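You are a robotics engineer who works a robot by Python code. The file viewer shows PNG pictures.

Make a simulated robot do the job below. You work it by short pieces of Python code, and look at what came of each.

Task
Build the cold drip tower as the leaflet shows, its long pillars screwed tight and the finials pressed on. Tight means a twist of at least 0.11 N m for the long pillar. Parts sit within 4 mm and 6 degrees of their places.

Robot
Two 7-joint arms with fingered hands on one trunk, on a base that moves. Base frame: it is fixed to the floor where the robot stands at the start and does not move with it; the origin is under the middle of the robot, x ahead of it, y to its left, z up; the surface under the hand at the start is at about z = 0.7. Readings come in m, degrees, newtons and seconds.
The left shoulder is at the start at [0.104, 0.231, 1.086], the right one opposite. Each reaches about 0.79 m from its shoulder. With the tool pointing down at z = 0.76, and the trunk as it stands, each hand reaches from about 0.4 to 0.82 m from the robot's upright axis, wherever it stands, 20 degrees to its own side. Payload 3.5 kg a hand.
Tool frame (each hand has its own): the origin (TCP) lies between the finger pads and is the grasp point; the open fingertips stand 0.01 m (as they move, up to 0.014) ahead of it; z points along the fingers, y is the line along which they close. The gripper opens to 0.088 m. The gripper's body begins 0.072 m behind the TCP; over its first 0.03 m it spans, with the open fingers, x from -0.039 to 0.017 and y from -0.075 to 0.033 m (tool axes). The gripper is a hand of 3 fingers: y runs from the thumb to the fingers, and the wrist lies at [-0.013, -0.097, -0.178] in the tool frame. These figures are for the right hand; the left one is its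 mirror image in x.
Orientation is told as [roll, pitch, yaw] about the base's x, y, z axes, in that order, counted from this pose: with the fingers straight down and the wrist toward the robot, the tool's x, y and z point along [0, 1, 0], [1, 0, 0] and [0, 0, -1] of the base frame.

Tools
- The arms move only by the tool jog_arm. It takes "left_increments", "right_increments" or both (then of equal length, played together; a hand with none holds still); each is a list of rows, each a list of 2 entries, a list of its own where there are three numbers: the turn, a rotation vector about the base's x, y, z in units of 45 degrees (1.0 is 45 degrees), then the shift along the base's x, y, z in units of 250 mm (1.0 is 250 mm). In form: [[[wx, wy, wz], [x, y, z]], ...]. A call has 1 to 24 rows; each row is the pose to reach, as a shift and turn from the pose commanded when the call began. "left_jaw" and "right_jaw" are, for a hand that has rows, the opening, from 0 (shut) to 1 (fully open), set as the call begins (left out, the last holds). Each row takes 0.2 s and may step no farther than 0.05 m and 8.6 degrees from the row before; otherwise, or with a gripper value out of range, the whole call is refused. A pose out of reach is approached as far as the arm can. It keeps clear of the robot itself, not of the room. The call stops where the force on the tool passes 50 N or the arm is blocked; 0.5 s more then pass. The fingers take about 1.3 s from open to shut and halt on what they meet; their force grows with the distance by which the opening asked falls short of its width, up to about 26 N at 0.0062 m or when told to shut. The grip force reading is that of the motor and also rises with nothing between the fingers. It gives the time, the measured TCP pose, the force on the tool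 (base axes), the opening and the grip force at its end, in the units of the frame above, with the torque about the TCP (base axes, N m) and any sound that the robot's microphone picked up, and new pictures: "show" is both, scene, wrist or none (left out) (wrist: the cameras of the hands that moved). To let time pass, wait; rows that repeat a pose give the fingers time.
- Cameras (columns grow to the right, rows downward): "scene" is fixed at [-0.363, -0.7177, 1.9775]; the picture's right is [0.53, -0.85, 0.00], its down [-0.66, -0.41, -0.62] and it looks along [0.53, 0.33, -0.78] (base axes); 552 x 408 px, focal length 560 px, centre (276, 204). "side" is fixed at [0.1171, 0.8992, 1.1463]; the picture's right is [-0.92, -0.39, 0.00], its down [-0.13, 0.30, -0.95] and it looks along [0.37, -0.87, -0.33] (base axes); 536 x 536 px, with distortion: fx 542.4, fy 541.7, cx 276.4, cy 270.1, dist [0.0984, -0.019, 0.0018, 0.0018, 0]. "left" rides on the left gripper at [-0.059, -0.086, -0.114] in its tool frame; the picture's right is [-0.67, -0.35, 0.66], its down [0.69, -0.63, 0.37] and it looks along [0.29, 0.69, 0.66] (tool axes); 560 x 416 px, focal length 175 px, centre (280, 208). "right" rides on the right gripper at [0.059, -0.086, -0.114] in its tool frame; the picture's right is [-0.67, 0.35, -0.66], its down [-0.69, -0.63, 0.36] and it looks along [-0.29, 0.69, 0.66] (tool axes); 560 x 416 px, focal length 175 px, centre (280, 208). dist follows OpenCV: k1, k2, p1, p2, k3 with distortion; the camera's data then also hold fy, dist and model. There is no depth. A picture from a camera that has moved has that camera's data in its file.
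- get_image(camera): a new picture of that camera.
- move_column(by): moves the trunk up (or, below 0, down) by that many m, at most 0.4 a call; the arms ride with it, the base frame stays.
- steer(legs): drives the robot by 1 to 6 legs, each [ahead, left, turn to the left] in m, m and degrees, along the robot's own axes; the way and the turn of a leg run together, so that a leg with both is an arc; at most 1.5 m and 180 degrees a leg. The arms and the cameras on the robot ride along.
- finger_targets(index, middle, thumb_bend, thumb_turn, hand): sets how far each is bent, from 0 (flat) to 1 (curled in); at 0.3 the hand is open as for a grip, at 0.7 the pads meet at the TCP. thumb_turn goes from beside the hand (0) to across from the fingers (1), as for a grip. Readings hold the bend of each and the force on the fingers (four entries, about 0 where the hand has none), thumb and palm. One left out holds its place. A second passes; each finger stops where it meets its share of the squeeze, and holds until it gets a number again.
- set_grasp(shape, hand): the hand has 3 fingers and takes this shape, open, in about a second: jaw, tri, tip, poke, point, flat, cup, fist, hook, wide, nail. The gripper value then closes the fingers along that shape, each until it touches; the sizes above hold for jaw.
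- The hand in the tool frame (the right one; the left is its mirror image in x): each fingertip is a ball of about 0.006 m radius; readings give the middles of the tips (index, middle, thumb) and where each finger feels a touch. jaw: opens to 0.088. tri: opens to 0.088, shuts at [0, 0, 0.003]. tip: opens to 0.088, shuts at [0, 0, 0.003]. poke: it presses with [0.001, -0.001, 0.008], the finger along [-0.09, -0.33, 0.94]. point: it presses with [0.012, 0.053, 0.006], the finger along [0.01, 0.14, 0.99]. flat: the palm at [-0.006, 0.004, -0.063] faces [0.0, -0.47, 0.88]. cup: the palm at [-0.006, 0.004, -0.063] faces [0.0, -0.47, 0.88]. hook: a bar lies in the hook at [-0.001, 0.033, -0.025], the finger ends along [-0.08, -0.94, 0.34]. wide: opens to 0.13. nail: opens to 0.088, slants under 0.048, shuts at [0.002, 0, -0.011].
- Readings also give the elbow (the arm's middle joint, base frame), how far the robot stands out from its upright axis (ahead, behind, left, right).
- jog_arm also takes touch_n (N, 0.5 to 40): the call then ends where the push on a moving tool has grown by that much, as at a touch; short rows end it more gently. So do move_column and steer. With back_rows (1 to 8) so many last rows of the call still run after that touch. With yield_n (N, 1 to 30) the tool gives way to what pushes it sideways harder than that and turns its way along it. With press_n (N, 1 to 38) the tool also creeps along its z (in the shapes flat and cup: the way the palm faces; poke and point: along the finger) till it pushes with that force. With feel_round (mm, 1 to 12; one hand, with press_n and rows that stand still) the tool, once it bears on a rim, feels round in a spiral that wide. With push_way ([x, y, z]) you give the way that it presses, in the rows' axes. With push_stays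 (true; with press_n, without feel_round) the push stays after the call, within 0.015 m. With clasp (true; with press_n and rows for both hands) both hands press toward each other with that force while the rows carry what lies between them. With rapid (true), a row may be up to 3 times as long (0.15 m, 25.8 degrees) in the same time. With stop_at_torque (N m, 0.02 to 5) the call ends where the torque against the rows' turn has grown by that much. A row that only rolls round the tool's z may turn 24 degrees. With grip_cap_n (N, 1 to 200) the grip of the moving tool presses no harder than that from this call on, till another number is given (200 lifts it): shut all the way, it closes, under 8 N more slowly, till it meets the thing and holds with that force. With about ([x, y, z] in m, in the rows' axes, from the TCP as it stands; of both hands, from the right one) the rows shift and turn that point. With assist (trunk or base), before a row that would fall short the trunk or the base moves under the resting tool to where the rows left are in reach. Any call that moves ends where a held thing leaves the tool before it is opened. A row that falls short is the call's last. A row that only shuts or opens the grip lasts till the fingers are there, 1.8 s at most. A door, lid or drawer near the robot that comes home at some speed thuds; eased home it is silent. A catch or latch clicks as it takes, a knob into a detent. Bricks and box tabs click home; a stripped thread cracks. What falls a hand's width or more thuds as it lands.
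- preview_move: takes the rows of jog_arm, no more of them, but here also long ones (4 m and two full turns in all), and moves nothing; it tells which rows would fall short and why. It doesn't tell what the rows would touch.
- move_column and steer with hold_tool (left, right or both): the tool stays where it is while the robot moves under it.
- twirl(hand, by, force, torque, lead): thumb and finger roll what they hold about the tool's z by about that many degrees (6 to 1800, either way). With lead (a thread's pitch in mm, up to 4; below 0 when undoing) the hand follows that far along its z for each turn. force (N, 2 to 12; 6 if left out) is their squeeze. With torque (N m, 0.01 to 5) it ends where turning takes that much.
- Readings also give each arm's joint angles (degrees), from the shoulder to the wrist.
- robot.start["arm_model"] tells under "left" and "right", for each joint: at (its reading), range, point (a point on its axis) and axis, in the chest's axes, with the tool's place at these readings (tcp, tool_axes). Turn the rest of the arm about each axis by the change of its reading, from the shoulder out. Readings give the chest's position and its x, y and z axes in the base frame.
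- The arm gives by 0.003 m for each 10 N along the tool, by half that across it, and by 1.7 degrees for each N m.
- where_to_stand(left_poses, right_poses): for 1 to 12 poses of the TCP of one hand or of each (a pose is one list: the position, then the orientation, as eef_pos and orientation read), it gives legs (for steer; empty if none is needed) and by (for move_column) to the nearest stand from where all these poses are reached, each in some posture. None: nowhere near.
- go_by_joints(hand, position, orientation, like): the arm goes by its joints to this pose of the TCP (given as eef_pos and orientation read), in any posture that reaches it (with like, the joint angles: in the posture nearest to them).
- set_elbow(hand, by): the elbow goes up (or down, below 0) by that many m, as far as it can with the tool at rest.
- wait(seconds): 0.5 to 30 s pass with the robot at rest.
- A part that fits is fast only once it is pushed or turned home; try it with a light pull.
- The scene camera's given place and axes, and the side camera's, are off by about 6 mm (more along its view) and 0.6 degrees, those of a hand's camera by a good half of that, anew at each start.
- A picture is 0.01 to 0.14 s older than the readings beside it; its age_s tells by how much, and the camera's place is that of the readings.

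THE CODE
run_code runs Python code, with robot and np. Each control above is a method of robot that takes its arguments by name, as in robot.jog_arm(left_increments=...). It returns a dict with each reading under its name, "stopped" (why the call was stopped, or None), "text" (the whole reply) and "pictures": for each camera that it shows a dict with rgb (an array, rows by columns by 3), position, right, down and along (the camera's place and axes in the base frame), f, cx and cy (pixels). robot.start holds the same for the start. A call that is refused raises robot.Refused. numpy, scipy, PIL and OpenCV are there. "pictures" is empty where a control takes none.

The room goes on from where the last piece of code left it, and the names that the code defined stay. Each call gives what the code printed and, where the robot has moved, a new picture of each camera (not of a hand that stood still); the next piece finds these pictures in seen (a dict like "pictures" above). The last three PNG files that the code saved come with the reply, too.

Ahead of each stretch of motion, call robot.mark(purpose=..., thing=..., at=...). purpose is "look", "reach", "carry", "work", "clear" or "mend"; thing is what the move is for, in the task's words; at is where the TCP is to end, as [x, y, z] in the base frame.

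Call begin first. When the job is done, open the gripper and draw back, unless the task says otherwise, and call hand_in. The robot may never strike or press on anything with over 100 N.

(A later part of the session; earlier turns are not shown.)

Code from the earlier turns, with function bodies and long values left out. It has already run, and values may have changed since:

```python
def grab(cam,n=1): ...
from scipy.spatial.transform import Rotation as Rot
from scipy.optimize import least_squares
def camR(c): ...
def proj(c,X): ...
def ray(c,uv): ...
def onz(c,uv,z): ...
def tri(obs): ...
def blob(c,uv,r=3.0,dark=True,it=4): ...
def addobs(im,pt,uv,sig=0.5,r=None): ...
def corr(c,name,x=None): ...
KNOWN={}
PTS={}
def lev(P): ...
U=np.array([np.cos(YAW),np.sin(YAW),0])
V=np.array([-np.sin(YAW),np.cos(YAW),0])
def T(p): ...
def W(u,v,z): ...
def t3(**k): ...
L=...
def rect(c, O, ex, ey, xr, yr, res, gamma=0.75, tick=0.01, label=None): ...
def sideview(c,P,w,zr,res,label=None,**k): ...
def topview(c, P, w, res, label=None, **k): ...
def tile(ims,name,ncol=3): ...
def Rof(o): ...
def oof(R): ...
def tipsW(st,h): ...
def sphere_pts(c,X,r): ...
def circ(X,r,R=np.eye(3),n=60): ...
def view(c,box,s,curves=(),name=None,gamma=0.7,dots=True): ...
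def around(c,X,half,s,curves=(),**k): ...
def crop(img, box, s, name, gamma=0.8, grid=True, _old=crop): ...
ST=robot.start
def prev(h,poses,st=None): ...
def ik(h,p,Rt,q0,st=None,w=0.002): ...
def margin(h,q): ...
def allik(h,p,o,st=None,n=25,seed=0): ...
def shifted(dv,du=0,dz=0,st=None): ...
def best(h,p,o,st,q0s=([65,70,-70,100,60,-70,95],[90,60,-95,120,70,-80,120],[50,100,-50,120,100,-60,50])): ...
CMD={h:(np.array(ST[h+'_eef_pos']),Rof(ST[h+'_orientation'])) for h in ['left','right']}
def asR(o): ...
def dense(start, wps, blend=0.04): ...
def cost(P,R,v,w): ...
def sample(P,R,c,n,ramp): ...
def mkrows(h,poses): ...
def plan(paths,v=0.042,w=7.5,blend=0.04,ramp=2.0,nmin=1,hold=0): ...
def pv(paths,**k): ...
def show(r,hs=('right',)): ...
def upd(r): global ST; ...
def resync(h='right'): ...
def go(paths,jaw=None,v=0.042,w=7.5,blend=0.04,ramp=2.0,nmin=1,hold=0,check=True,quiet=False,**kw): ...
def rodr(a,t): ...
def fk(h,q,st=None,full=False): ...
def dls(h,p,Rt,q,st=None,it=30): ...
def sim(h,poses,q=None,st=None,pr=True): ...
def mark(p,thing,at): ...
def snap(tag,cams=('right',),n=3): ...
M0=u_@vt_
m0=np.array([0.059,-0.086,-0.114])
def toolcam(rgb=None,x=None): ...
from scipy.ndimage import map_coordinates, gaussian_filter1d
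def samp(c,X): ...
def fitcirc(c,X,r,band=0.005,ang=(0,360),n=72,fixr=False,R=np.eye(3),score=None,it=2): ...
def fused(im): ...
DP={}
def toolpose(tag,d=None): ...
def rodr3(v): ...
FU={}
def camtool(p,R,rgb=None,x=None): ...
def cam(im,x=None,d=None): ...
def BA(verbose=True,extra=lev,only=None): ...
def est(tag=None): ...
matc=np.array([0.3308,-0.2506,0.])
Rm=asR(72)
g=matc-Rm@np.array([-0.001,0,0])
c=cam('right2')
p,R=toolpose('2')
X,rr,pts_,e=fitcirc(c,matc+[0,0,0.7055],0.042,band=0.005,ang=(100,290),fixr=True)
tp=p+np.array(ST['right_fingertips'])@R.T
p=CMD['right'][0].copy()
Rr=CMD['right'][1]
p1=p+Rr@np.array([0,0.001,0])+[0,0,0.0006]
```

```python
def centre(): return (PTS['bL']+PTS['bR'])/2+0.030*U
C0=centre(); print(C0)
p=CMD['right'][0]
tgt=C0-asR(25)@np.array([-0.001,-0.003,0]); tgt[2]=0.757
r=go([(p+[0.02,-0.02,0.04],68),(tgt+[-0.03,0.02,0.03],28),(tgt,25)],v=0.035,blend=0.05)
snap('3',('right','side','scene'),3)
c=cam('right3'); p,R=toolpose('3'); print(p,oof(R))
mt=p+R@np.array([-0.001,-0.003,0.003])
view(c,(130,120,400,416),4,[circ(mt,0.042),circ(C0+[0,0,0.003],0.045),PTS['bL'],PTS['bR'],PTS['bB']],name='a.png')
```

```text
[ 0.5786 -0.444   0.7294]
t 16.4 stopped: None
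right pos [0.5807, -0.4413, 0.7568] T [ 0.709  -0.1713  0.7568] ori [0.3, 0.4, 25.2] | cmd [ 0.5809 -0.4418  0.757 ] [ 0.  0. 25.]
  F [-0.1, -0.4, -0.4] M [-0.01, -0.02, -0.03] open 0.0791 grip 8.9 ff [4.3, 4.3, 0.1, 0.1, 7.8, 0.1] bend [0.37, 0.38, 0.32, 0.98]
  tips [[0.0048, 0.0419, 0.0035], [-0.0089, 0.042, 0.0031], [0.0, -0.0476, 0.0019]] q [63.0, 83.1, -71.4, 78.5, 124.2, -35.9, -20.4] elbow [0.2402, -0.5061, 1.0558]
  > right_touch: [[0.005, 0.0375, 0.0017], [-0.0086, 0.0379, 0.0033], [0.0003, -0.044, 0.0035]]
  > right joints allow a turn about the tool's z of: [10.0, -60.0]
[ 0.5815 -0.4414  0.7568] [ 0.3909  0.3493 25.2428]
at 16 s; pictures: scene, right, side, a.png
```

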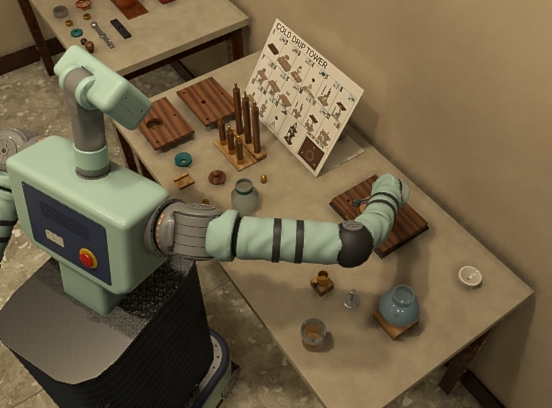

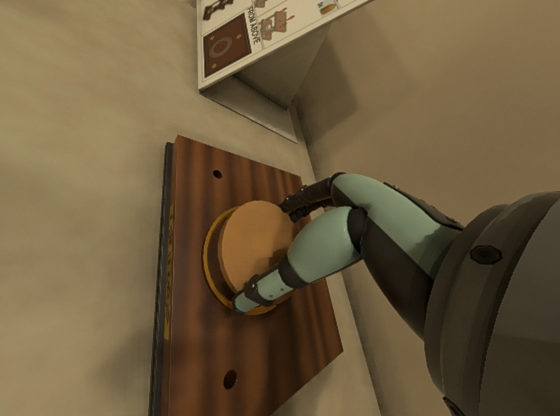

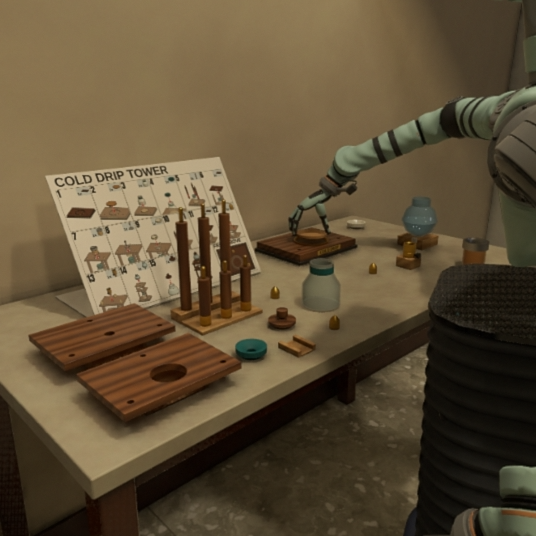

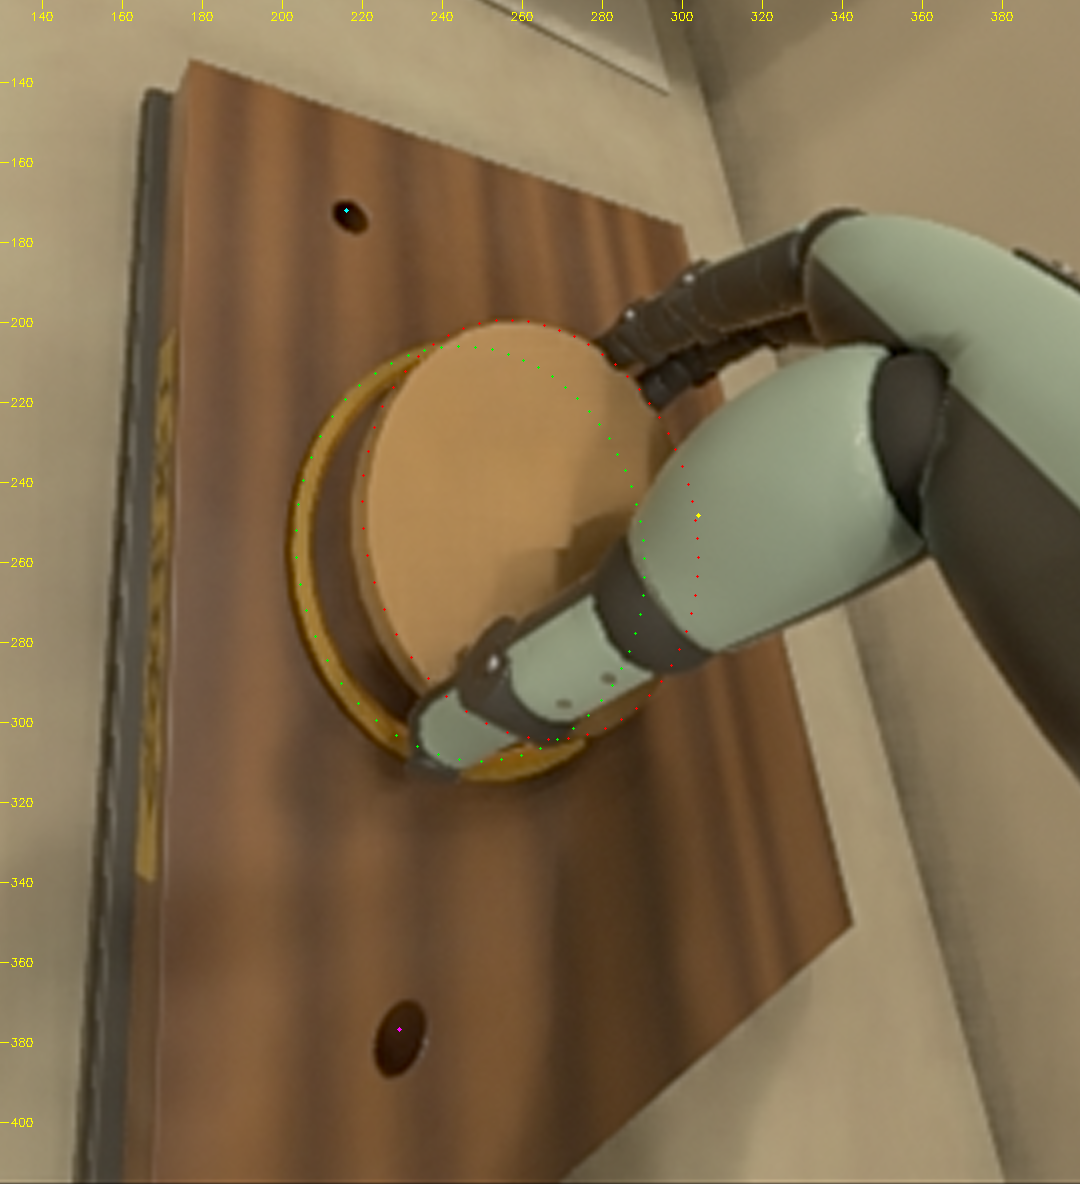

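```python
c=cam('right3')
for k,r_ in [('bL',0.0038),('bR',0.0038)]:
    X0=onz(c,{'bL':(216.8,173.6),'bR':(229.3,379)}[k],PTS[k][2]); X,rr,pts_,e=fitcirc(c,X0,r_,band=0.002); print(k,X,rr,e); addobs('right3',k,proj(c,X)[0],0.25)
addobs('right3','bcBL',(300.2,176),0.6); addobs('right3','bcBR',(342.8,350.5),0.6); addobs('right3','lfBR',(197.7,92),1.0)
addobs('right2','matc',proj(cam('right2'),[0.3316,-0.2507,0.7055])[0],0.5)
KNOWN['matc']=(np.array([0.331,-0.2508,0.7055]),np.array([0.01,0.01,0.001]))
r=BA(only=['bL','bR','bB','matc','long3','mB'])
c=cam('right3'); p,R=toolpose('3'); C0=centre(); print('tool',p,oof(R),'C',C0)
def fitcirc3(c,X,r,angs,band=0.004,R=np.eye(3),tilt=True,sig=(0.004,0.004,0.003,0.05,0.05)):
    X=np.array(X,float); x=np.zeros(5); X0=X.copy(); R0_=R.copy()
    for it in range(3):
        UV=[]
        for t in np.radians(angs):
            d=np.cos(t)*R[:,0]+np.sin(t)*R[:,1]; rr=np.linspace(r-band,r+band,61); s=samp(c,X+np.outer(rr,d))
            g=np.linalg.norm(gaussian_filter1d(s,2.5,axis=0,order=1),axis=1); k=np.argmax(g[3:-3])+3; UV.append(proj(c,X+rr[k]*d)[0])
        D=np.array([ray(c,uv) for uv in UV])
        def f(x):
            Rx=R0_@rodr3([x[3],x[4],0]); n=Rx[:,2]; Xc=X0+x[:3]
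            Pp=c['position']+D*(((Xc-c['position'])@n)/(D@n))[:,None]
            return np.r_[(np.linalg.norm(Pp-Xc,axis=1)-r)/0.0003,x/np.array(sig)]
        o=least_squares(f,x,loss='soft_l1',x_scale=0.001); x=o.x; X=X0+x[:3]; R=R0_@rodr3([x[3],x[4],0]); band=max(0.0015,band*0.6)
    return X,R,np.median(np.abs(o.fun[:-5]))*0.0003
mt=p+R@np.array([-0.001,-0.003,0.003])
X,Rx,e=fitcirc3(c,mt,0.042,np.r_[np.arange(45,185,4)],band=0.002,sig=(0.004,0.004,0.001,0.03,0.03)); print('mat',X,Rx[:,2],e,'in tool',R.T@(X-p))
tile([topview(c,X,0.06,0.0002),topview(c,C0+[0,0,0.002],0.06,0.0002),sideview(cam('side3'),C0,0.06,(0.70,0.82),0.0002)],'a.png')
```

```text
bL [ 0.5825 -0.3622  0.7294] 0.004383531680209115 0.00012588363989269723
bR [ 0.5198 -0.5045  0.7294] 0.004589282918857025 5.063234228123992e-05
scene [-0.27 -0.24  0.54] [-1.9  1.7 -2.2] [3.5 3.4 3.7]
side [-0.28 -0.04 -0.04] [-0.2  3.1 -3.2] [2.6 2.5 3.7]
left [ 0.43 -0.03 -0.17] [ 0.5 -4.1 -6.2] [1.4 1.6 1.2]
right [ 0.18 -0.13 -0.07] [ 0.8 -0.3  7.2] [0.5 0.6 0.9]
tag 0 [-0.05  0.02  0.04] [-0.3 -0.3 -0.2]
tag 1 [ 0.05  0.06 -0.02] [0.4 0.  0. ]
tag 2 [-0.  0.  0.] [-0.1 -0.  -0.1]
tag 3 [0.01 0.03 0.05] [0.1 0.5 0. ]
bB [ 0.6453 -0.4738  0.7292] [ 0.7812 -0.1751  0.7292] [1.2 1.  1.1] scene0:0.1 right0:0.1 left0:0.1 side0:0.2
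bL [ 0.5827 -0.3614  0.7291] [ 0.6787 -0.0973  0.7291] [0.9 0.8 1. ] scene0:0.1 right0:0.2 left0:0.1 side0:0.0 right3:0.0
bR [ 0.5199 -0.5042  0.7291] [ 0.6785 -0.2534  0.7291] [0.9 0.9 1.1] scene0:0.2 right0:0.1 side0:0.1 right3:0.0
long3 [ 0.6189 -0.0291  0.9188] [0.5785 0.2216 0.9188] [1.3 1.3 1.1] scene0:0.3 side0:0.4 right1:0.3 left0:0.2
mB [0.6049 0.2792 0.7342] [0.4421 0.4984 0.7342] [1.5 1.9 1.4] scene0:0.1 side0:0.1 left0:0.1
matc [ 0.3313 -0.2508  0.7056] [ 0.4041 -0.0968  0.7056] [0.8 0.8 0.9] right0:0.1 right1:0.0 right2:0.0
tool [ 0.5816 -0.4408  0.7568] [ 0.4093  0.3714 25.2931] C [ 0.5787 -0.4449  0.7291]
mat [ 0.5791 -0.4442  0.7542] [-0.0042 -0.031   0.9995] 8.666147437970395e-05 in tool [-0.002  -0.0037  0.0027]
at 16 s; pictures: a.png
```

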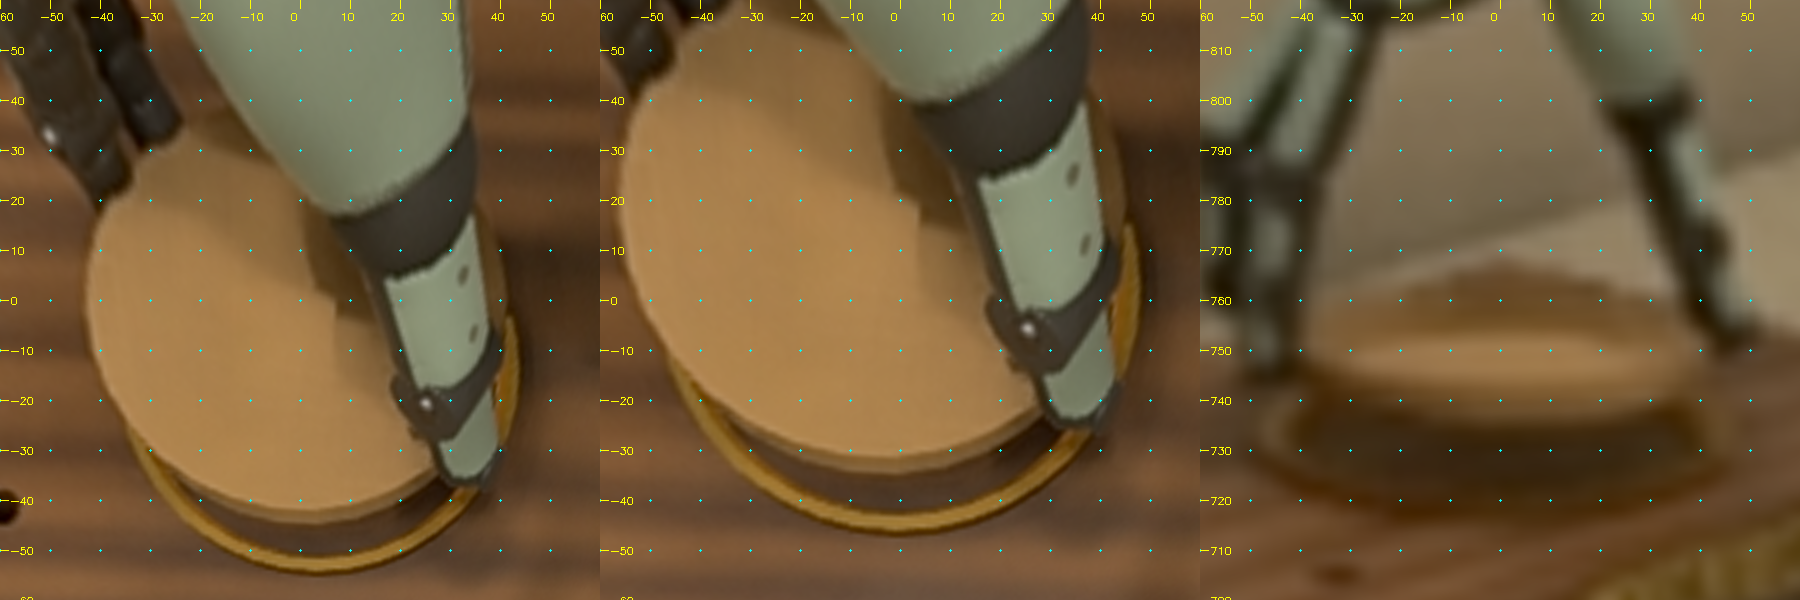

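```python
CMD['right']=(toolpose('3')[0],CMD['right'][1]); p,Rr=CMD['right']
d=np.array([-0.0004,-0.0007,0])
mark('carry','cork mat',p+d+[0,0,-0.018])
r=go([(p+d+[0,0,-0.008],Rr),(p+d+[0,0,-0.024],Rr)],v=0.003,ramp=0,blend=0.002,touch_n=2.5)
e=est(); print(e[0],oof(e[1]),e[2],e[3])
snap('4',('right',),2); c=cam('right4')
tile([topview(c,C0+[0,0,0.005],0.06,0.00015)],'a.png')
```

```text
t 17.6 stopped: stopped in row 3 (right hand): the force on the tool changed by as much as was asked; the commanded pose now lies on the row's line, as far along as the tool got
right pos [0.583, -0.4404, 0.7515] T [ 0.7107 -0.1695  0.7515] ori [0.2, 0.2, 25.1] | cmd [ 0.583  -0.4404  0.7515] [ 0.2  0.2 25.1]
  F [5.3, 1.6, 0.4] M [0.02, -0.08, -0.02] open 0.072 grip 9.0 ff [3.0, 2.4, 0.0, 0.0, 0.1, 0.0] bend [0.41, 0.41, 0.36, 0.99]
  tips [[0.0044, 0.0366, 0.0034], [-0.0094, 0.0369, 0.0034], [-0.0003, -0.0329, 0.0054]] q [62.4, 82.6, -71.2, 78.1, 123.8, -35.2, -20.8] elbow [0.2349, -0.5077, 1.0527]
  > right_touch: [[0.0041, 0.0343, 0.0056], [-0.0086, 0.0331, 0.005], -]
  > right joints allow a turn about the tool's z of: [10.0, -60.0]
  > stopped in row 3 (right hand): the force on the tool changed by as much as was asked; the commanded pose now lies on the row's line, as far along as the tool got
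[ 0.5831 -0.4404  0.7513] [ 0.2895  0.2424 25.2267] [ 0.583  -0.4404  0.7515] [ 0.5832 -0.4404  0.7512]
at 18 s; pictures: scene, right, side, a.png
```

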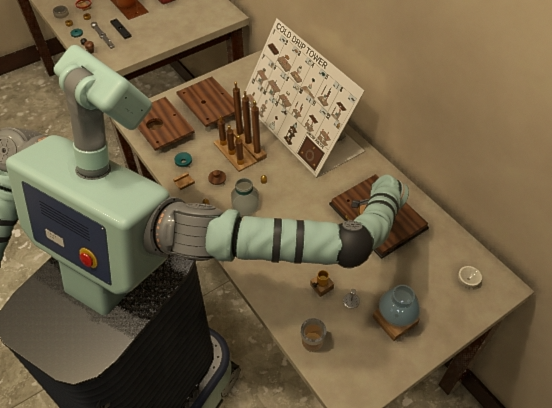

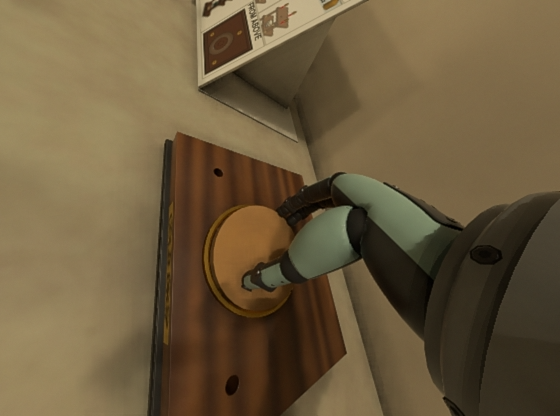

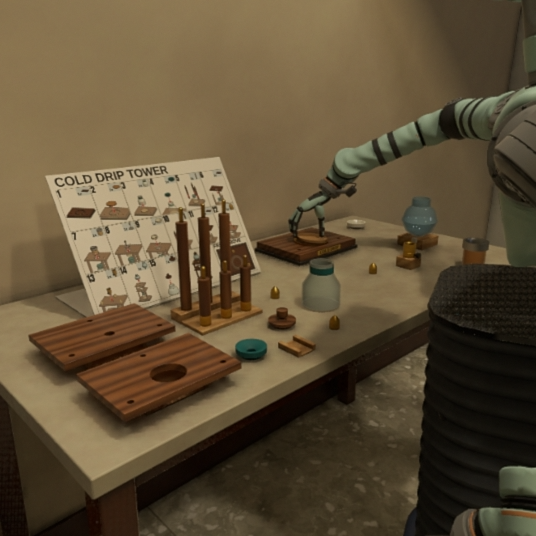

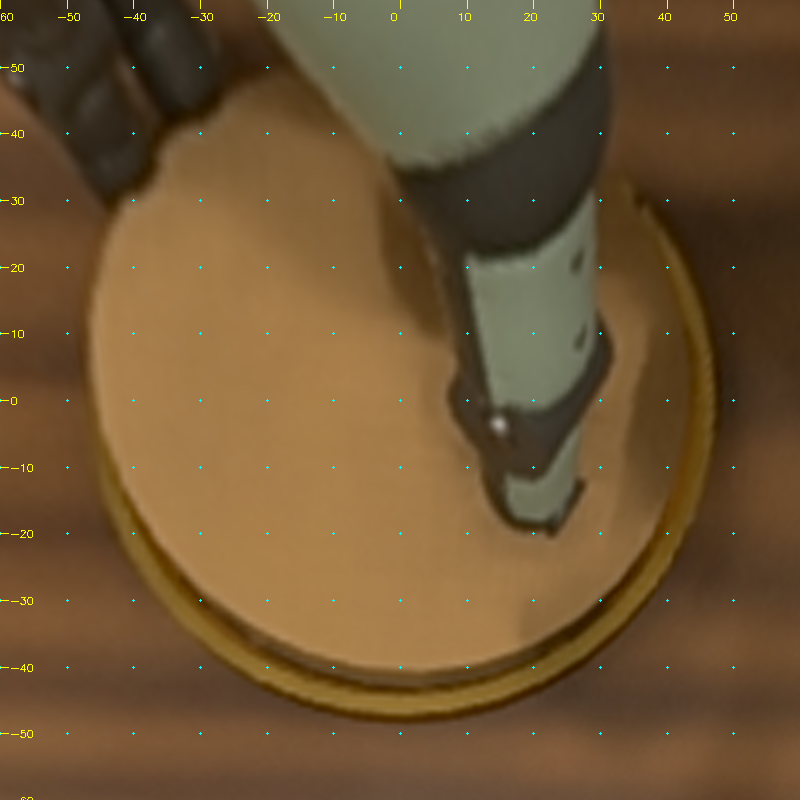

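```python
p,Rr=CMD['right']
mark('clear','cork mat',p)
r=go([(p+[0,0,-0.003],Rr)],jaw=0.72,nmin=2,hold=3)
snap('5',('right','side'),2); c=cam('right5')
tile([topview(c,C0+[0,0,0.005],0.06,0.00017),sideview(cam('side5'),C0,0.06,(0.70,0.82),0.00017)],'a.png')
```

```text
t 18.8 stopped: None
right pos [0.5802, -0.4418, 0.7497] T [ 0.7087 -0.1719  0.7497] ori [0.1, 0.3, 25.3] | cmd [ 0.583  -0.4404  0.7485] [ 0.2  0.2 25.1]
  F [0.7, -0.6, 1.0] M [0.02, 0.01, -0.02] open 0.0941 grip 0.1 ff [0.0, 0.0, 0.1, 0.1, 0.0, 0.0] bend [0.29, 0.28, 0.38, 0.98]
  tips [[0.0043, 0.0524, 0.001], [-0.0101, 0.053, 0.0011], [0.0004, -0.0532, -0.0004]] q [62.0, 82.5, -71.1, 77.9, 124.0, -35.1, -21.3] elbow [0.2386, -0.5058, 1.0504]
  > left_mean force: [0.06, -0.36, 0.27]
  > right_mean force: [-0.2, 0.13, 0.39]
  > right joints allow a turn about the tool's z of: [10.0, -60.0]
at 19 s; pictures: scene, right, side, a.png
```

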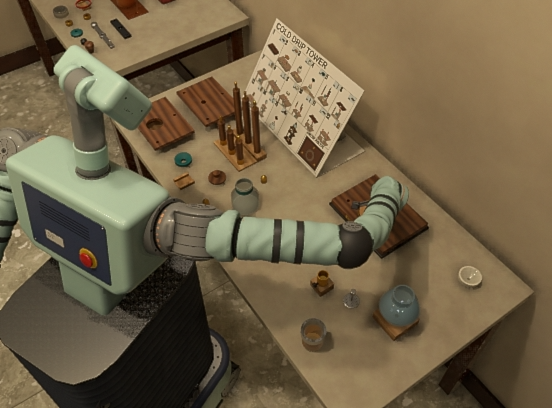

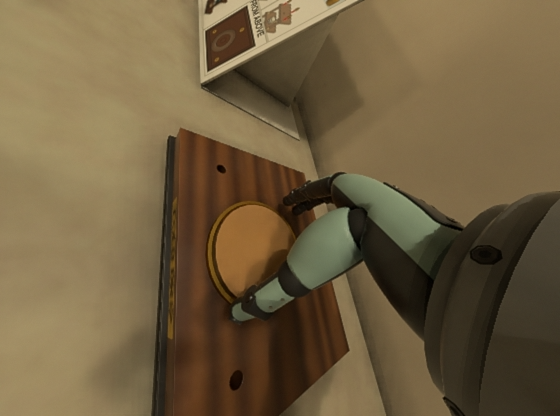

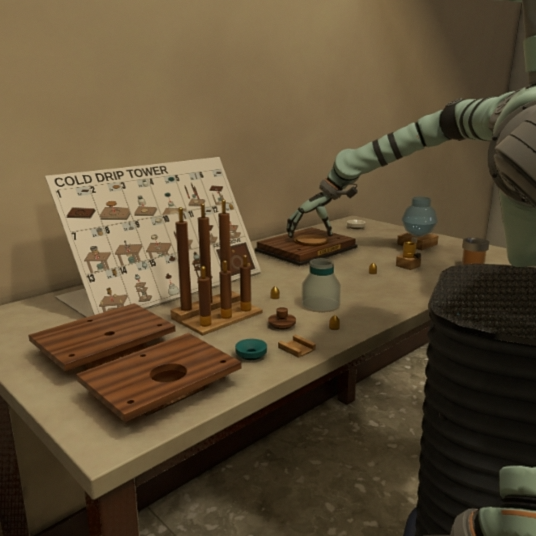

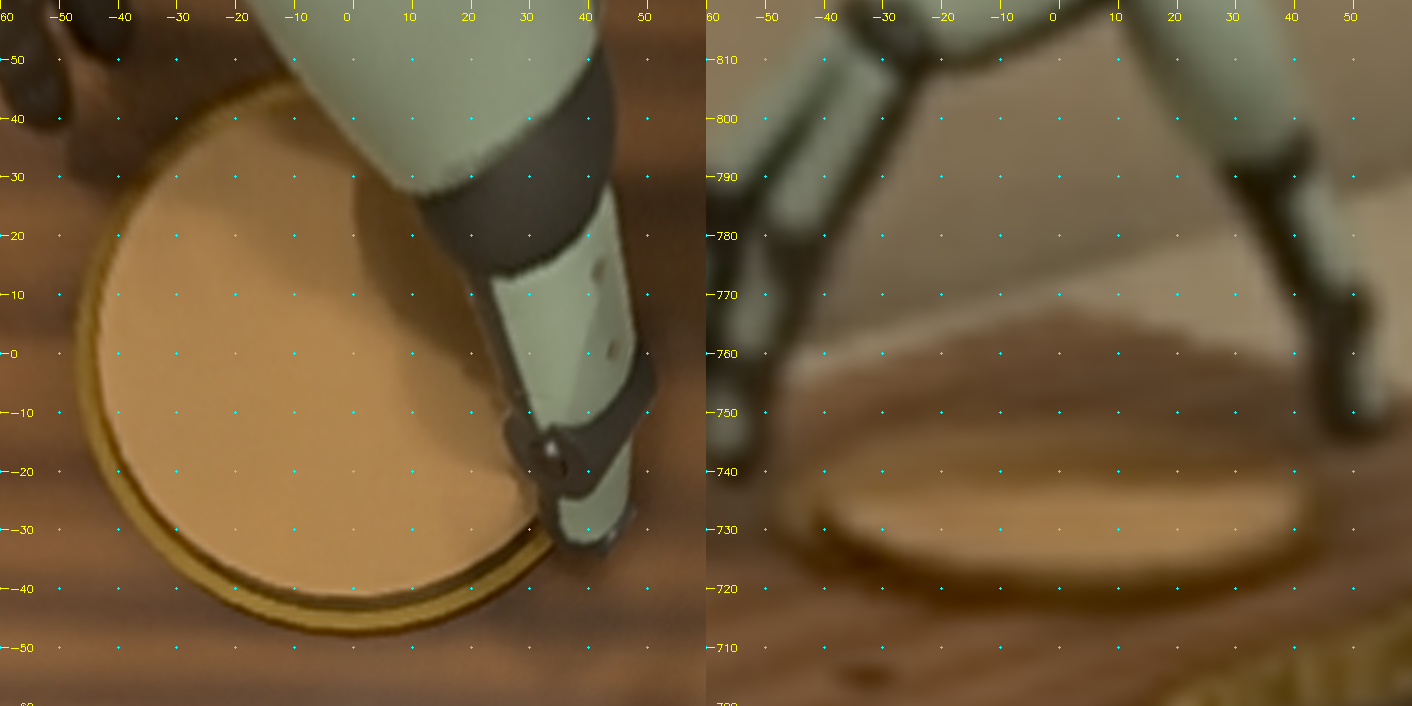

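```python
OBJ={k:t3(**d)[0] for k,d in L.items()}
for k in OBJ: print(k,OBJ[k],T(OBJ[k]))
cp=OBJ['carafe_top'].copy(); cp[2]=0.791
ims=[]
for im in ['left0','right0','scene0','right2']:
    c=cam(im); ims.append(topview(c,cp,0.04,0.0002,im))
tile(ims,'a.png',4)
for yw in [20,40]:
    pv({'right':[(CMD['right'][0]+[0,0,0.07],25),(cp+[0.02,-0.04,0.07],yw),(cp+[0,0,0.03],yw),(cp+[0,0,-0.015],yw)]})
```

```text
long1 [0.6595 0.0637 0.9211] [0.5785 0.3229 0.9211]
long2 [0.6397 0.0163 0.9205] [0.5794 0.2715 0.9205]
long3 [ 0.619  -0.0291  0.9204] [0.5787 0.2216 0.9204]
short1 [0.6024 0.0868 0.8213] [0.517  0.3212 0.8213]
short2 [0.582  0.0413 0.8216] [0.5165 0.2713 0.8216]
short3 [ 0.562  -0.0042  0.822 ] [0.5165 0.2216 0.822 ]
fin1 [ 0.5407 -0.1029  0.709 ] [0.5366 0.1226 0.709 ]
fin2 [ 0.3787 -0.0078  0.7079] [0.35   0.1448 0.7079]
fin3 [ 0.3829 -0.3407  0.7099] [ 0.4874 -0.1585  0.7099]
mat [ 0.3289 -0.2506  0.7051] [ 0.4018 -0.0976  0.7051]
carafe_top [ 0.437  -0.1058  0.7893] [0.4427 0.0784 0.7893]
teal [0.4775 0.1496 0.7159] [0.3774 0.3286 0.7159]
woodlid_top [0.4748 0.0195 0.7302] [0.427  0.2083 0.7302]
valve_top [ 0.3141 -0.4241  0.7596] [ 0.4579 -0.2625  0.7596]
globe_top [ 0.3234 -0.6275  0.8312] [ 0.548  -0.4451  0.8312]
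jar_top [ 0.166  -0.4801  0.7667] [ 0.3447 -0.3732  0.7667]
white_top [ 0.5307 -0.7417  0.7182] [ 0.7837 -0.4665  0.7182]
disp_top [ 0.3157 -0.5098  0.7483] [ 0.4937 -0.3404  0.7483]
14 rows: every row is in reach
right fingertips at the last pose, as now bent (base frame): [[0.483, -0.084, 0.776], [0.489, -0.098, 0.776], [0.386, -0.125, 0.777]]
14 rows: every row is in reach
right fingertips at the last pose, as now bent (base frame): [[0.472, -0.07, 0.776], [0.483, -0.08, 0.776], [0.395, -0.141, 0.777]]
at 19 s; pictures: scene, side, a.png
```

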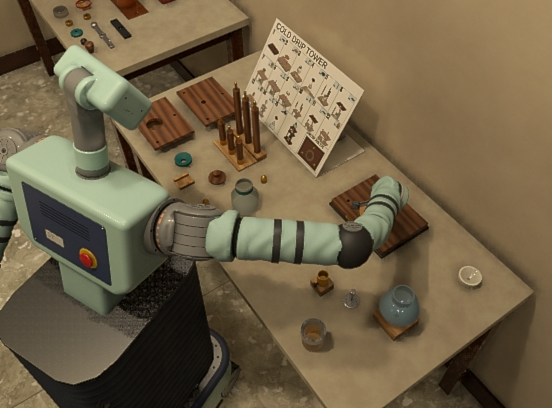

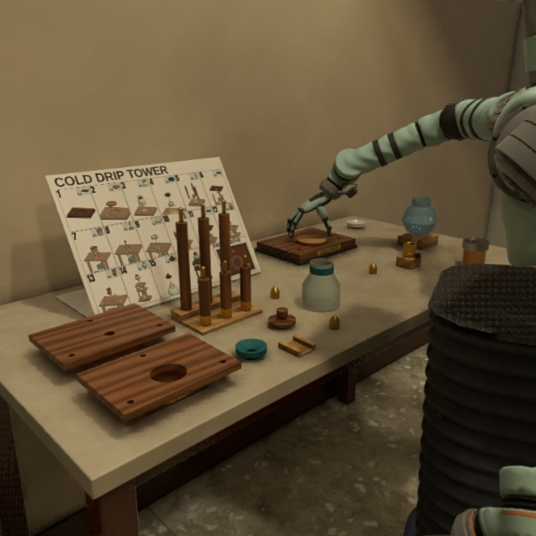

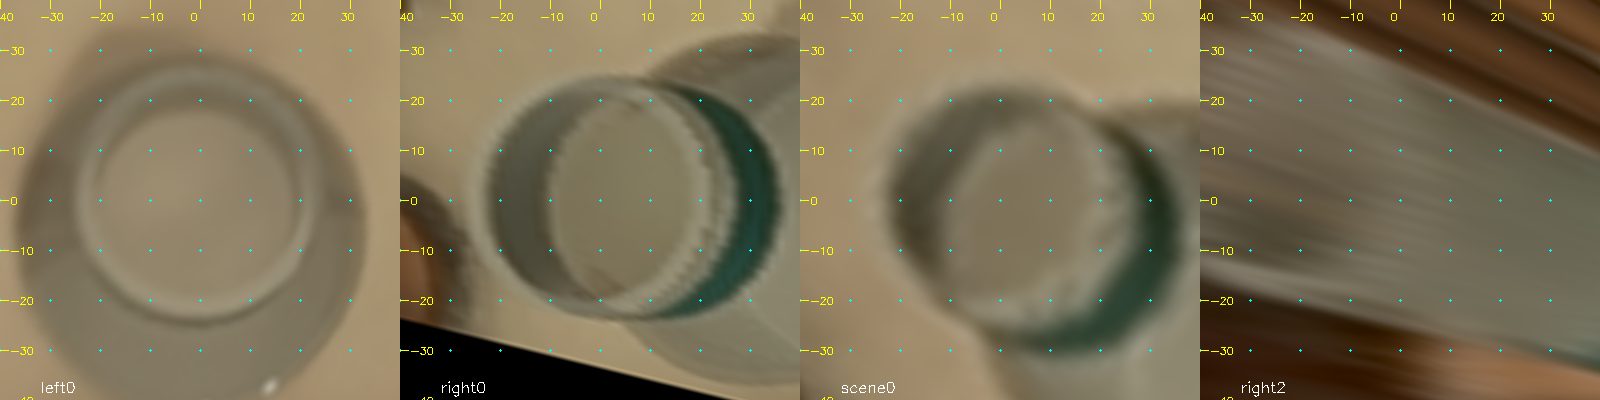

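```python
def locate(tag,corrs,sp=0.0013,sr=0.003,prior=None):
    # corrs: list of (X world, uv, sigma); refines the tool pose of a picture
    im='right'+tag; cam(im)
    if prior is not None: FU[tag]=prior
    def f(d):
        c=cam(im,None,d); return np.r_[np.concatenate([(proj(c,X)[0]-uv)/s for X,uv,s in corrs]),d[:3]/sr,d[3:]/sp]
    o=least_squares(f,np.zeros(6),x_scale=0.001,loss='soft_l1'); DP[tag]=o.x
    p,R=toolpose(tag); print('locate',tag,p,oof(R).round(2),'shift',(o.x[3:]*1000).round(1),'res',(o.fun[:-6]*np.repeat([s for _,_,s in corrs],2)).round(1)); return p,R
def holeuv(im,X,r=0.0045):
    c=cam(im); d=np.linalg.norm(X-c['position']); rp=r*c['f']/d
    uv=blob(c,proj(c,X)[0],rp*1.6+2); X0=onz(c,uv,X[2]); Xf,rr,_,e=fitcirc(c,X0,r,band=0.0025); return proj(c,Xf)[0]
p,R=locate('5',[(PTS[k],holeuv('right5',PTS[k]),0.3) for k in ['bL','bR']])
CMD['right']=(p,R)
cp=OBJ['carafe_top']+0.0012*U+0.0005*V; cp[2]=0.79
def tcp_for(X,yaw,off=(-0.001,-0.001,0)): return np.array(X)-asR(yaw)@np.array(off)
g=tcp_for(cp,30); g[2]=0.779
mark('reach','carafe',g)
r=go([(p+[0,0,0.08],25),(g+[0.0,-0.01,0.07],30,0.05),(g,30)],jaw=0.58)
snap('6',('right','side'),2); c=cam('right6'); p,R=toolpose('6'); print(p,oof(R))
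tile([topview(c,cp,0.05,0.00017),sideview(cam('side6'),cp,0.06,(0.70,0.82),0.0002)],'a.png')
```

```text
locate 5 [ 0.5806 -0.4417  0.7491] [ 0.27  0.34 25.29] shift [-0.3 -0.2  0.4] res [ 0. -0. -0.  0.]
t 21.9 stopped: None
right pos [0.4397, -0.1024, 0.7785] T [0.4438 0.0826 0.7785] ori [-0.2, -0.1, 30.0] | cmd [ 0.4386 -0.1044  0.779 ] [ 0.  0. 30.]
  F [0.7, -0.5, -0.1] M [0.01, 0.0, -0.01] open 0.0769 grip 0.0 ff [0.0, 0.1, 0.0, 0.1, 0.0, 0.0] bend [0.36, 0.36, 0.33, 0.98]
  tips [[0.0057, 0.0437, 0.0026], [-0.0093, 0.0426, 0.0034], [0.0001, -0.0448, 0.0027]] q [72.9, 62.4, -77.3, 131.9, 54.8, -73.9, 89.2] elbow [0.3214, -0.4434, 1.0166]
  > right joints allow a turn about the tool's z of: [50.0, -40.0]
[ 0.4396 -0.1022  0.7778] [-0.1016 -0.0549 30.0132]
at 22 s; pictures: scene, right, side, a.png
```

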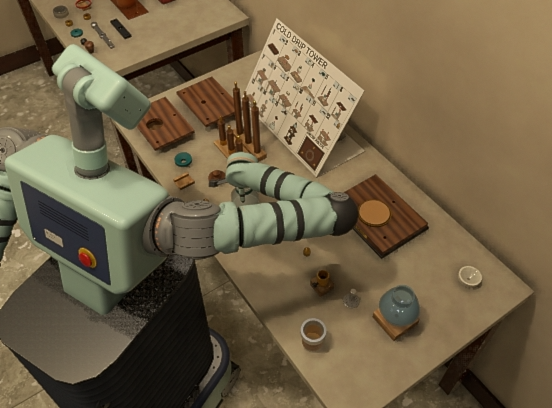

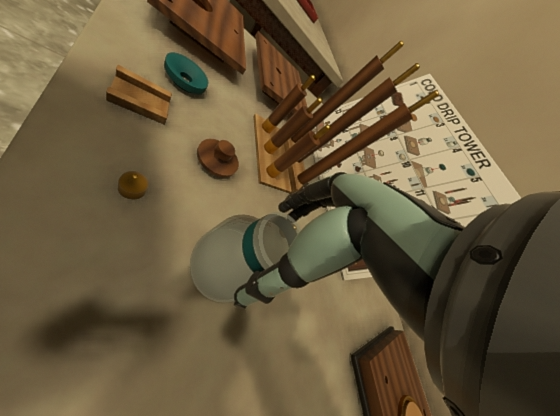

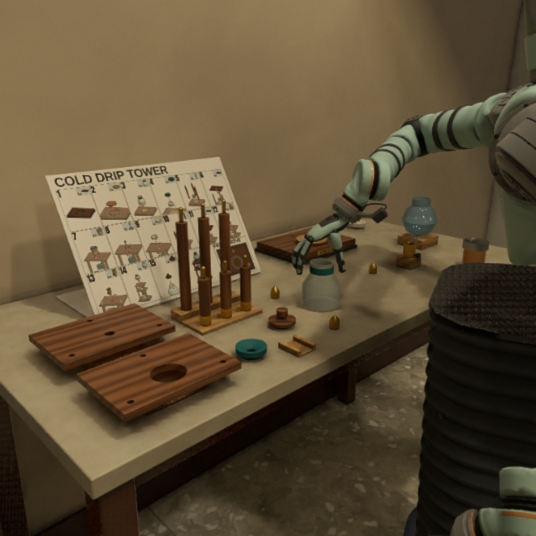

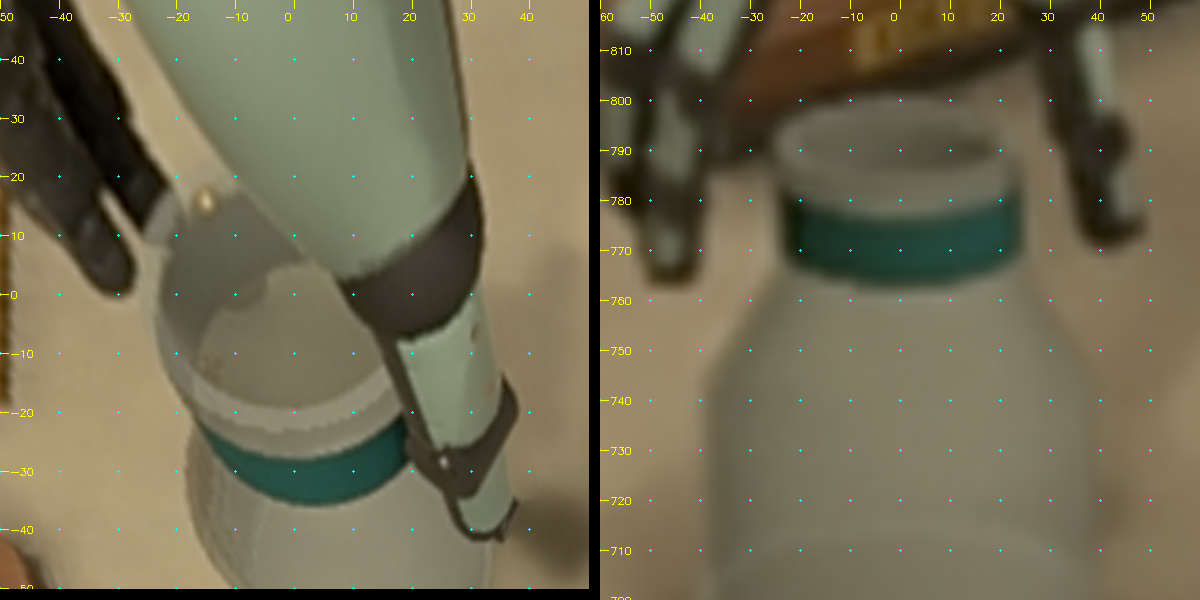

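```python
c=cam('right6')
view(c,(130,20,460,200),4.5,[PTS[k] for k in ['long1','long2','long3','short1','short2','short3','rackFL','rackFR','mcBR','tcFL','tcFR','lfTL','lfTR']],name='a.png')
X,rr,pts_,e=fitcirc(c,cp,0.020,band=0.002,ang=(120,290)); print(X,rr,e)
```

```text
[ 0.4408 -0.1052  0.79  ] 0.021564558111293465 0.00019296426943665214
at 22 s; pictures: a.png
```

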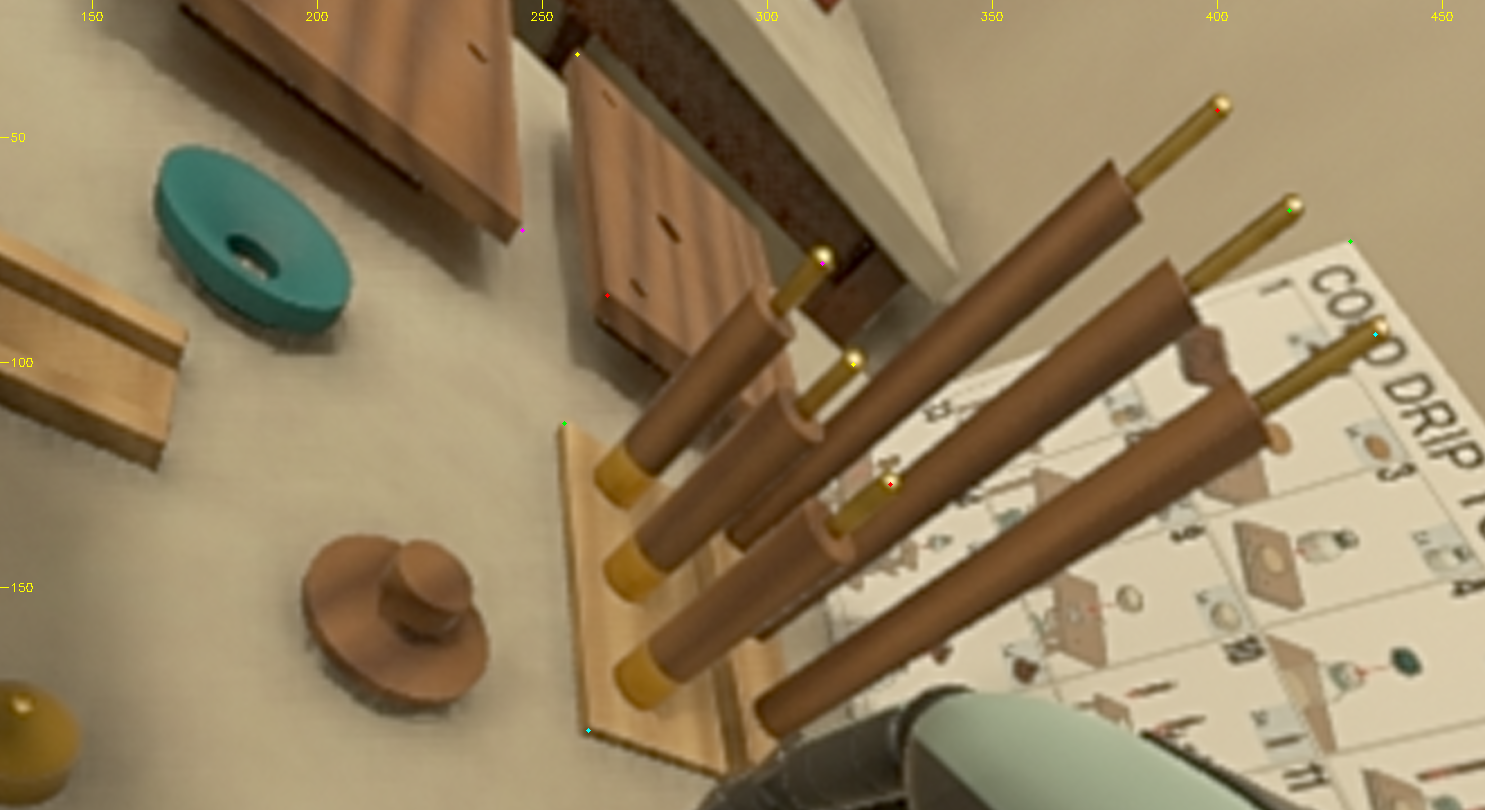

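```python
for k,uv in dict(long1=(400.9,42.9),long2=(416.7,65.2),long3=(436.0,92.7),short1=(312,77.2),short2=(318.9,99.8),short3=(327.2,127.2),rackFL=(254,113.2),rackFR=(259.6,182.3),lfTL=(429.8,72.7),mB=(235.6,31.2),tR=(271.6,83.6),tL=(265,41.4)).items(): addobs('right6',k,uv,0.6)
r=BA(only=['long1','long2','long3','short1','short2','short3','bL','bR','bB','mB','tR'])
c=cam('right6'); p,R=toolpose('6')
X,rr,pts_,e=fitcirc(c,cp,0.0235,band=0.0015,ang=(140,200),fixr=True); print(X,rr,e)
X2,rr,pts_,e=fitcirc(c,cp,0.0202,band=0.0015,ang=(130,280),fixr=True); print(X2,rr,e,R.T@(X2-p))
tile([topview(c,X2,0.03,0.0001,tick=0.005)],'a.png')
```

```text
scene [-0.28 -0.24  0.52] [-2.   1.7 -2.5] [3.5 3.4 3.4]
side [-0.31 -0.08 -0.07] [ 0.8  2.6 -3.6] [2.5 2.3 3.4]
left [ 0.39 -0.03 -0.18] [ 0.5 -4.  -6.3] [1.3 1.5 1.1]
right [ 0.18 -0.14 -0.1 ] [ 0.8 -0.3  7.5] [0.5 0.6 0.8]
tag 0 [-0.03  0.03  0.07] [-0.4 -0.2 -0.1]
tag 1 [ 0.07  0.03 -0.01] [ 0.2 -0.1  0.1]
tag 2 [-0.  0.  0.] [-0.1 -0.  -0.1]
tag 3 [0.01 0.03 0.05] [-0.1  0.6  0. ]
tag 6 [-0.01  0.03 -0.03] [ 0.5  0.  -0.2]
bB [ 0.6453 -0.4737  0.7291] [ 0.7812 -0.175   0.7291] [1.1 1.  1.1] scene0:0.1 right0:0.1 left0:0.1 side0:0.2
bL [ 0.5826 -0.3613  0.7289] [ 0.6787 -0.0973  0.7289] [0.9 0.7 1. ] scene0:0.1 right0:0.2 left0:0.0 side0:0.0 right3:0.1
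bR [ 0.5199 -0.5042  0.729 ] [ 0.6785 -0.2533  0.729 ] [0.9 0.9 1. ] scene0:0.1 right0:0.1 side0:0.1 right3:0.0
long1 [0.6593 0.0632 0.9188] [0.5786 0.3224 0.9188] [1.4 1.3 1. ] scene0:0.2 side0:0.1 right1:0.3 right6:0.3
long2 [0.6393 0.0177 0.919 ] [0.5785 0.2726 0.919 ] [1.4 1.1 1. ] scene0:0.0 side0:0.1 right1:0.0 right6:0.1
long3 [ 0.6184 -0.0288  0.9189] [0.5781 0.2217 0.9189] [1.2 1.  0.9] scene0:0.2 side0:0.4 right1:0.3 left0:0.2 right6:0.1
mB [0.6043 0.2793 0.7343] [0.4415 0.4983 0.7343] [1.4 1.6 1.2] scene0:0.1 side0:0.1 left0:0.1 right6:0.1
short1 [0.6021 0.0872 0.8187] [0.5165 0.3214 0.8187] [1.3 1.2 1.1] scene0:0.7 side0:0.4 right1:0.1 left0:0.4 right6:0.1
short2 [0.5822 0.0418 0.8188] [0.5165 0.2719 0.8188] [1.2 1.1 1. ] scene0:0.2 side0:0.1 right1:0.1 right0:0.1 right6:0.1
short3 [ 0.5621 -0.0041  0.819 ] [0.5165 0.2217 0.819 ] [1.2 1.  0.9] scene0:0.4 side0:0.2 right1:0.4 right0:0.2 right6:0.2
tR [0.6442 0.1761 0.7345] [0.5195 0.4197 0.7345] [1.4 1.4 1.3] scene0:0.1 side0:0.1 left0:0.0 right6:0.3
[ 0.4396 -0.105   0.79  ] 0.0235 0.00015381764330891362
[ 0.4399 -0.105   0.79  ] 0.0202 0.0003112512500325765 [-0.0024 -0.0016 -0.0123]
at 22 s; pictures: a.png
```

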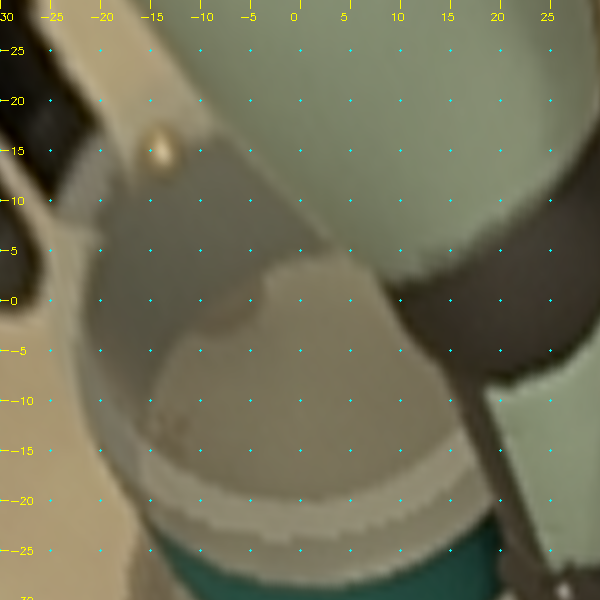

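```python
p,R=toolpose('6'); CMD['right']=(p,R)
p1=p+R@np.array([-0.0014,-0.0006,0])+[0,0,0.001]
r=go([(p1,30)],jaw=0.0,nmin=2,hold=4,grip_cap_n=14)
C0=centre(); tgt=tcp_for(C0,20); tgt[2]=p1[2]+(0.734-0.70)+0.012
mark('carry','carafe',tgt-[0,0,0.012])
assert r['right_opening']>0.035
r=go([(p1+[0,0,0.075],30,0.04),(tgt+[0,0,0.035],20,0.03),(tgt,20)],v=0.035)
snap('7',('right','side','scene'),2); c=cam('right7'); p,R=toolpose('7'); print(p,oof(R))
```

```text
t 23.6 stopped: None
right pos [0.4402, -0.1063, 0.78] T [0.4459 0.0792 0.78  ] ori [-0.2, -0.1, 30.0] | cmd [ 0.4403 -0.1037  0.7787] [ 0.  0. 30.]
  F [0.4, -0.4, -0.5] M [0.02, -0.01, -0.01] open 0.0446 grip 4.5 ff [0.3, 1.2, 0.0, 0.0, 1.5, 0.0] bend [0.51, 0.54, 0.47, 0.99]
  tips [[0.0045, 0.0264, 0.0044], [-0.0089, 0.0233, 0.0041], [0.0004, -0.0324, 0.0032]] q [72.9, 63.2, -77.2, 132.1, 54.9, -73.4, 88.7] elbow [0.3192, -0.4425, 1.0187]
  > left_mean force: [0.09, 0.04, -0.01]
  > right_mean force: [0.04, 0.09, -0.02]
  > right_touch: [-, [-0.0071, 0.0189, 0.004], [-0.0006, -0.027, 0.0017]]
  > right joints allow a turn about the tool's z of: [50.0, -40.0]
t 27.7 stopped: None
right pos [0.5791, -0.4453, 0.8266] T [ 0.7091 -0.1756  0.8266] ori [-0.4, -0.3, 19.9] | cmd [ 0.5794 -0.4435  0.8247] [ 0.  0. 20.]
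  F [0.2, 0.2, -1.3] M [0.02, -0.02, -0.03] open 0.0388 grip 13.7 ff [9.0, 4.5, 0.1, 0.0, 13.8, 0.0] bend [0.53, 0.55, 0.52, 1.0]
  tips [[0.0041, 0.0239, 0.0027], [-0.0095, 0.0222, 0.003], [-0.0005, -0.0312, 0.0021]] q [68.2, 90.5, -70.9, 86.4, 116.8, -39.7, -3.6] elbow [0.2184, -0.5148, 1.0965]
  > right_touch: [[0.0047, 0.0208, 0.003], [-0.008, 0.0191, 0.0028], [-0.0002, -0.0272, 0.0017]]
  > right joints allow a turn about the tool's z of: [10.0, -80.0]
[ 0.5791 -0.4446  0.8274] [-0.3525 -0.2453 19.9421]
at 28 s; pictures: scene, right, side
```

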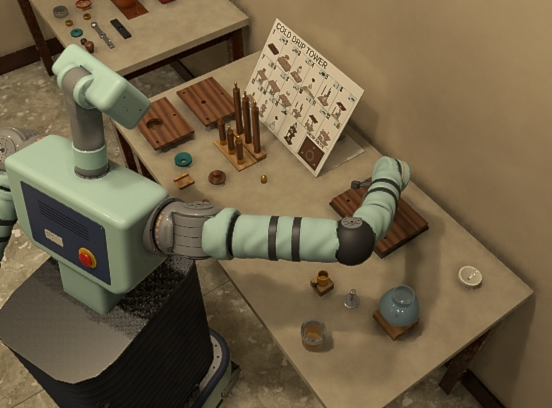

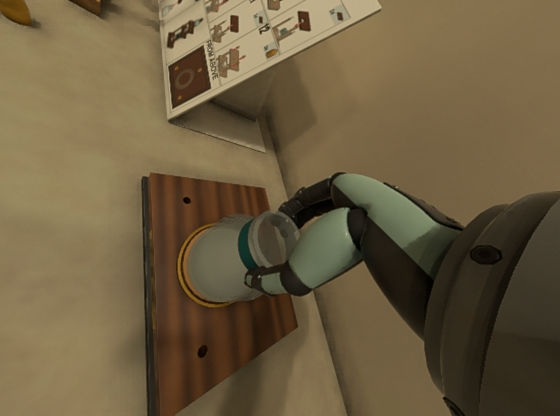

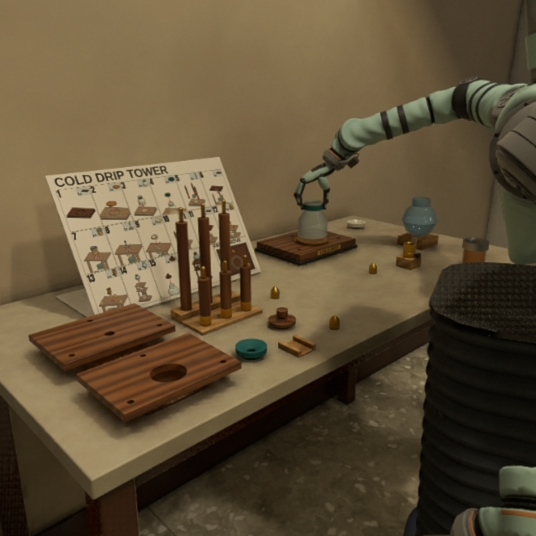

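```python
p,R=locate('7',[(PTS[k],holeuv('right7',PTS[k]),0.3) for k in ['bL','bR']]); c=cam('right7')
top=p+R@np.array([-0.001,-0.004,-0.011])
X2,rr,pts_,e=fitcirc(c,top,0.0202,band=0.002,ang=(130,280),fixr=True); print(X2,e,R.T@(X2-p),X2-C0)
cu=[circ(X2,0.0235),circ(X2-[0,0,0.090],0.039),circ(X2-[0,0,0.050],0.039),circ(C0+[0,0,0.003],0.047)]
tile([view(c,(165,190,315,340),5,cu),around(cam('side7'),X2-[0,0,0.05],32,11.7,cu)],'a.png')
```

```text
locate 7 [ 0.5786 -0.4445  0.8273] [-0.35 -0.23 19.97] shift [-0.5  0.1 -0.1] res [-0.  0.  0.  0.]
[ 0.5757 -0.4458  0.8383] 0.0006551377035776407 [-0.0003 -0.0032 -0.011 ] [-0.0031 -0.001   0.1094]
at 28 s; pictures: a.png
```

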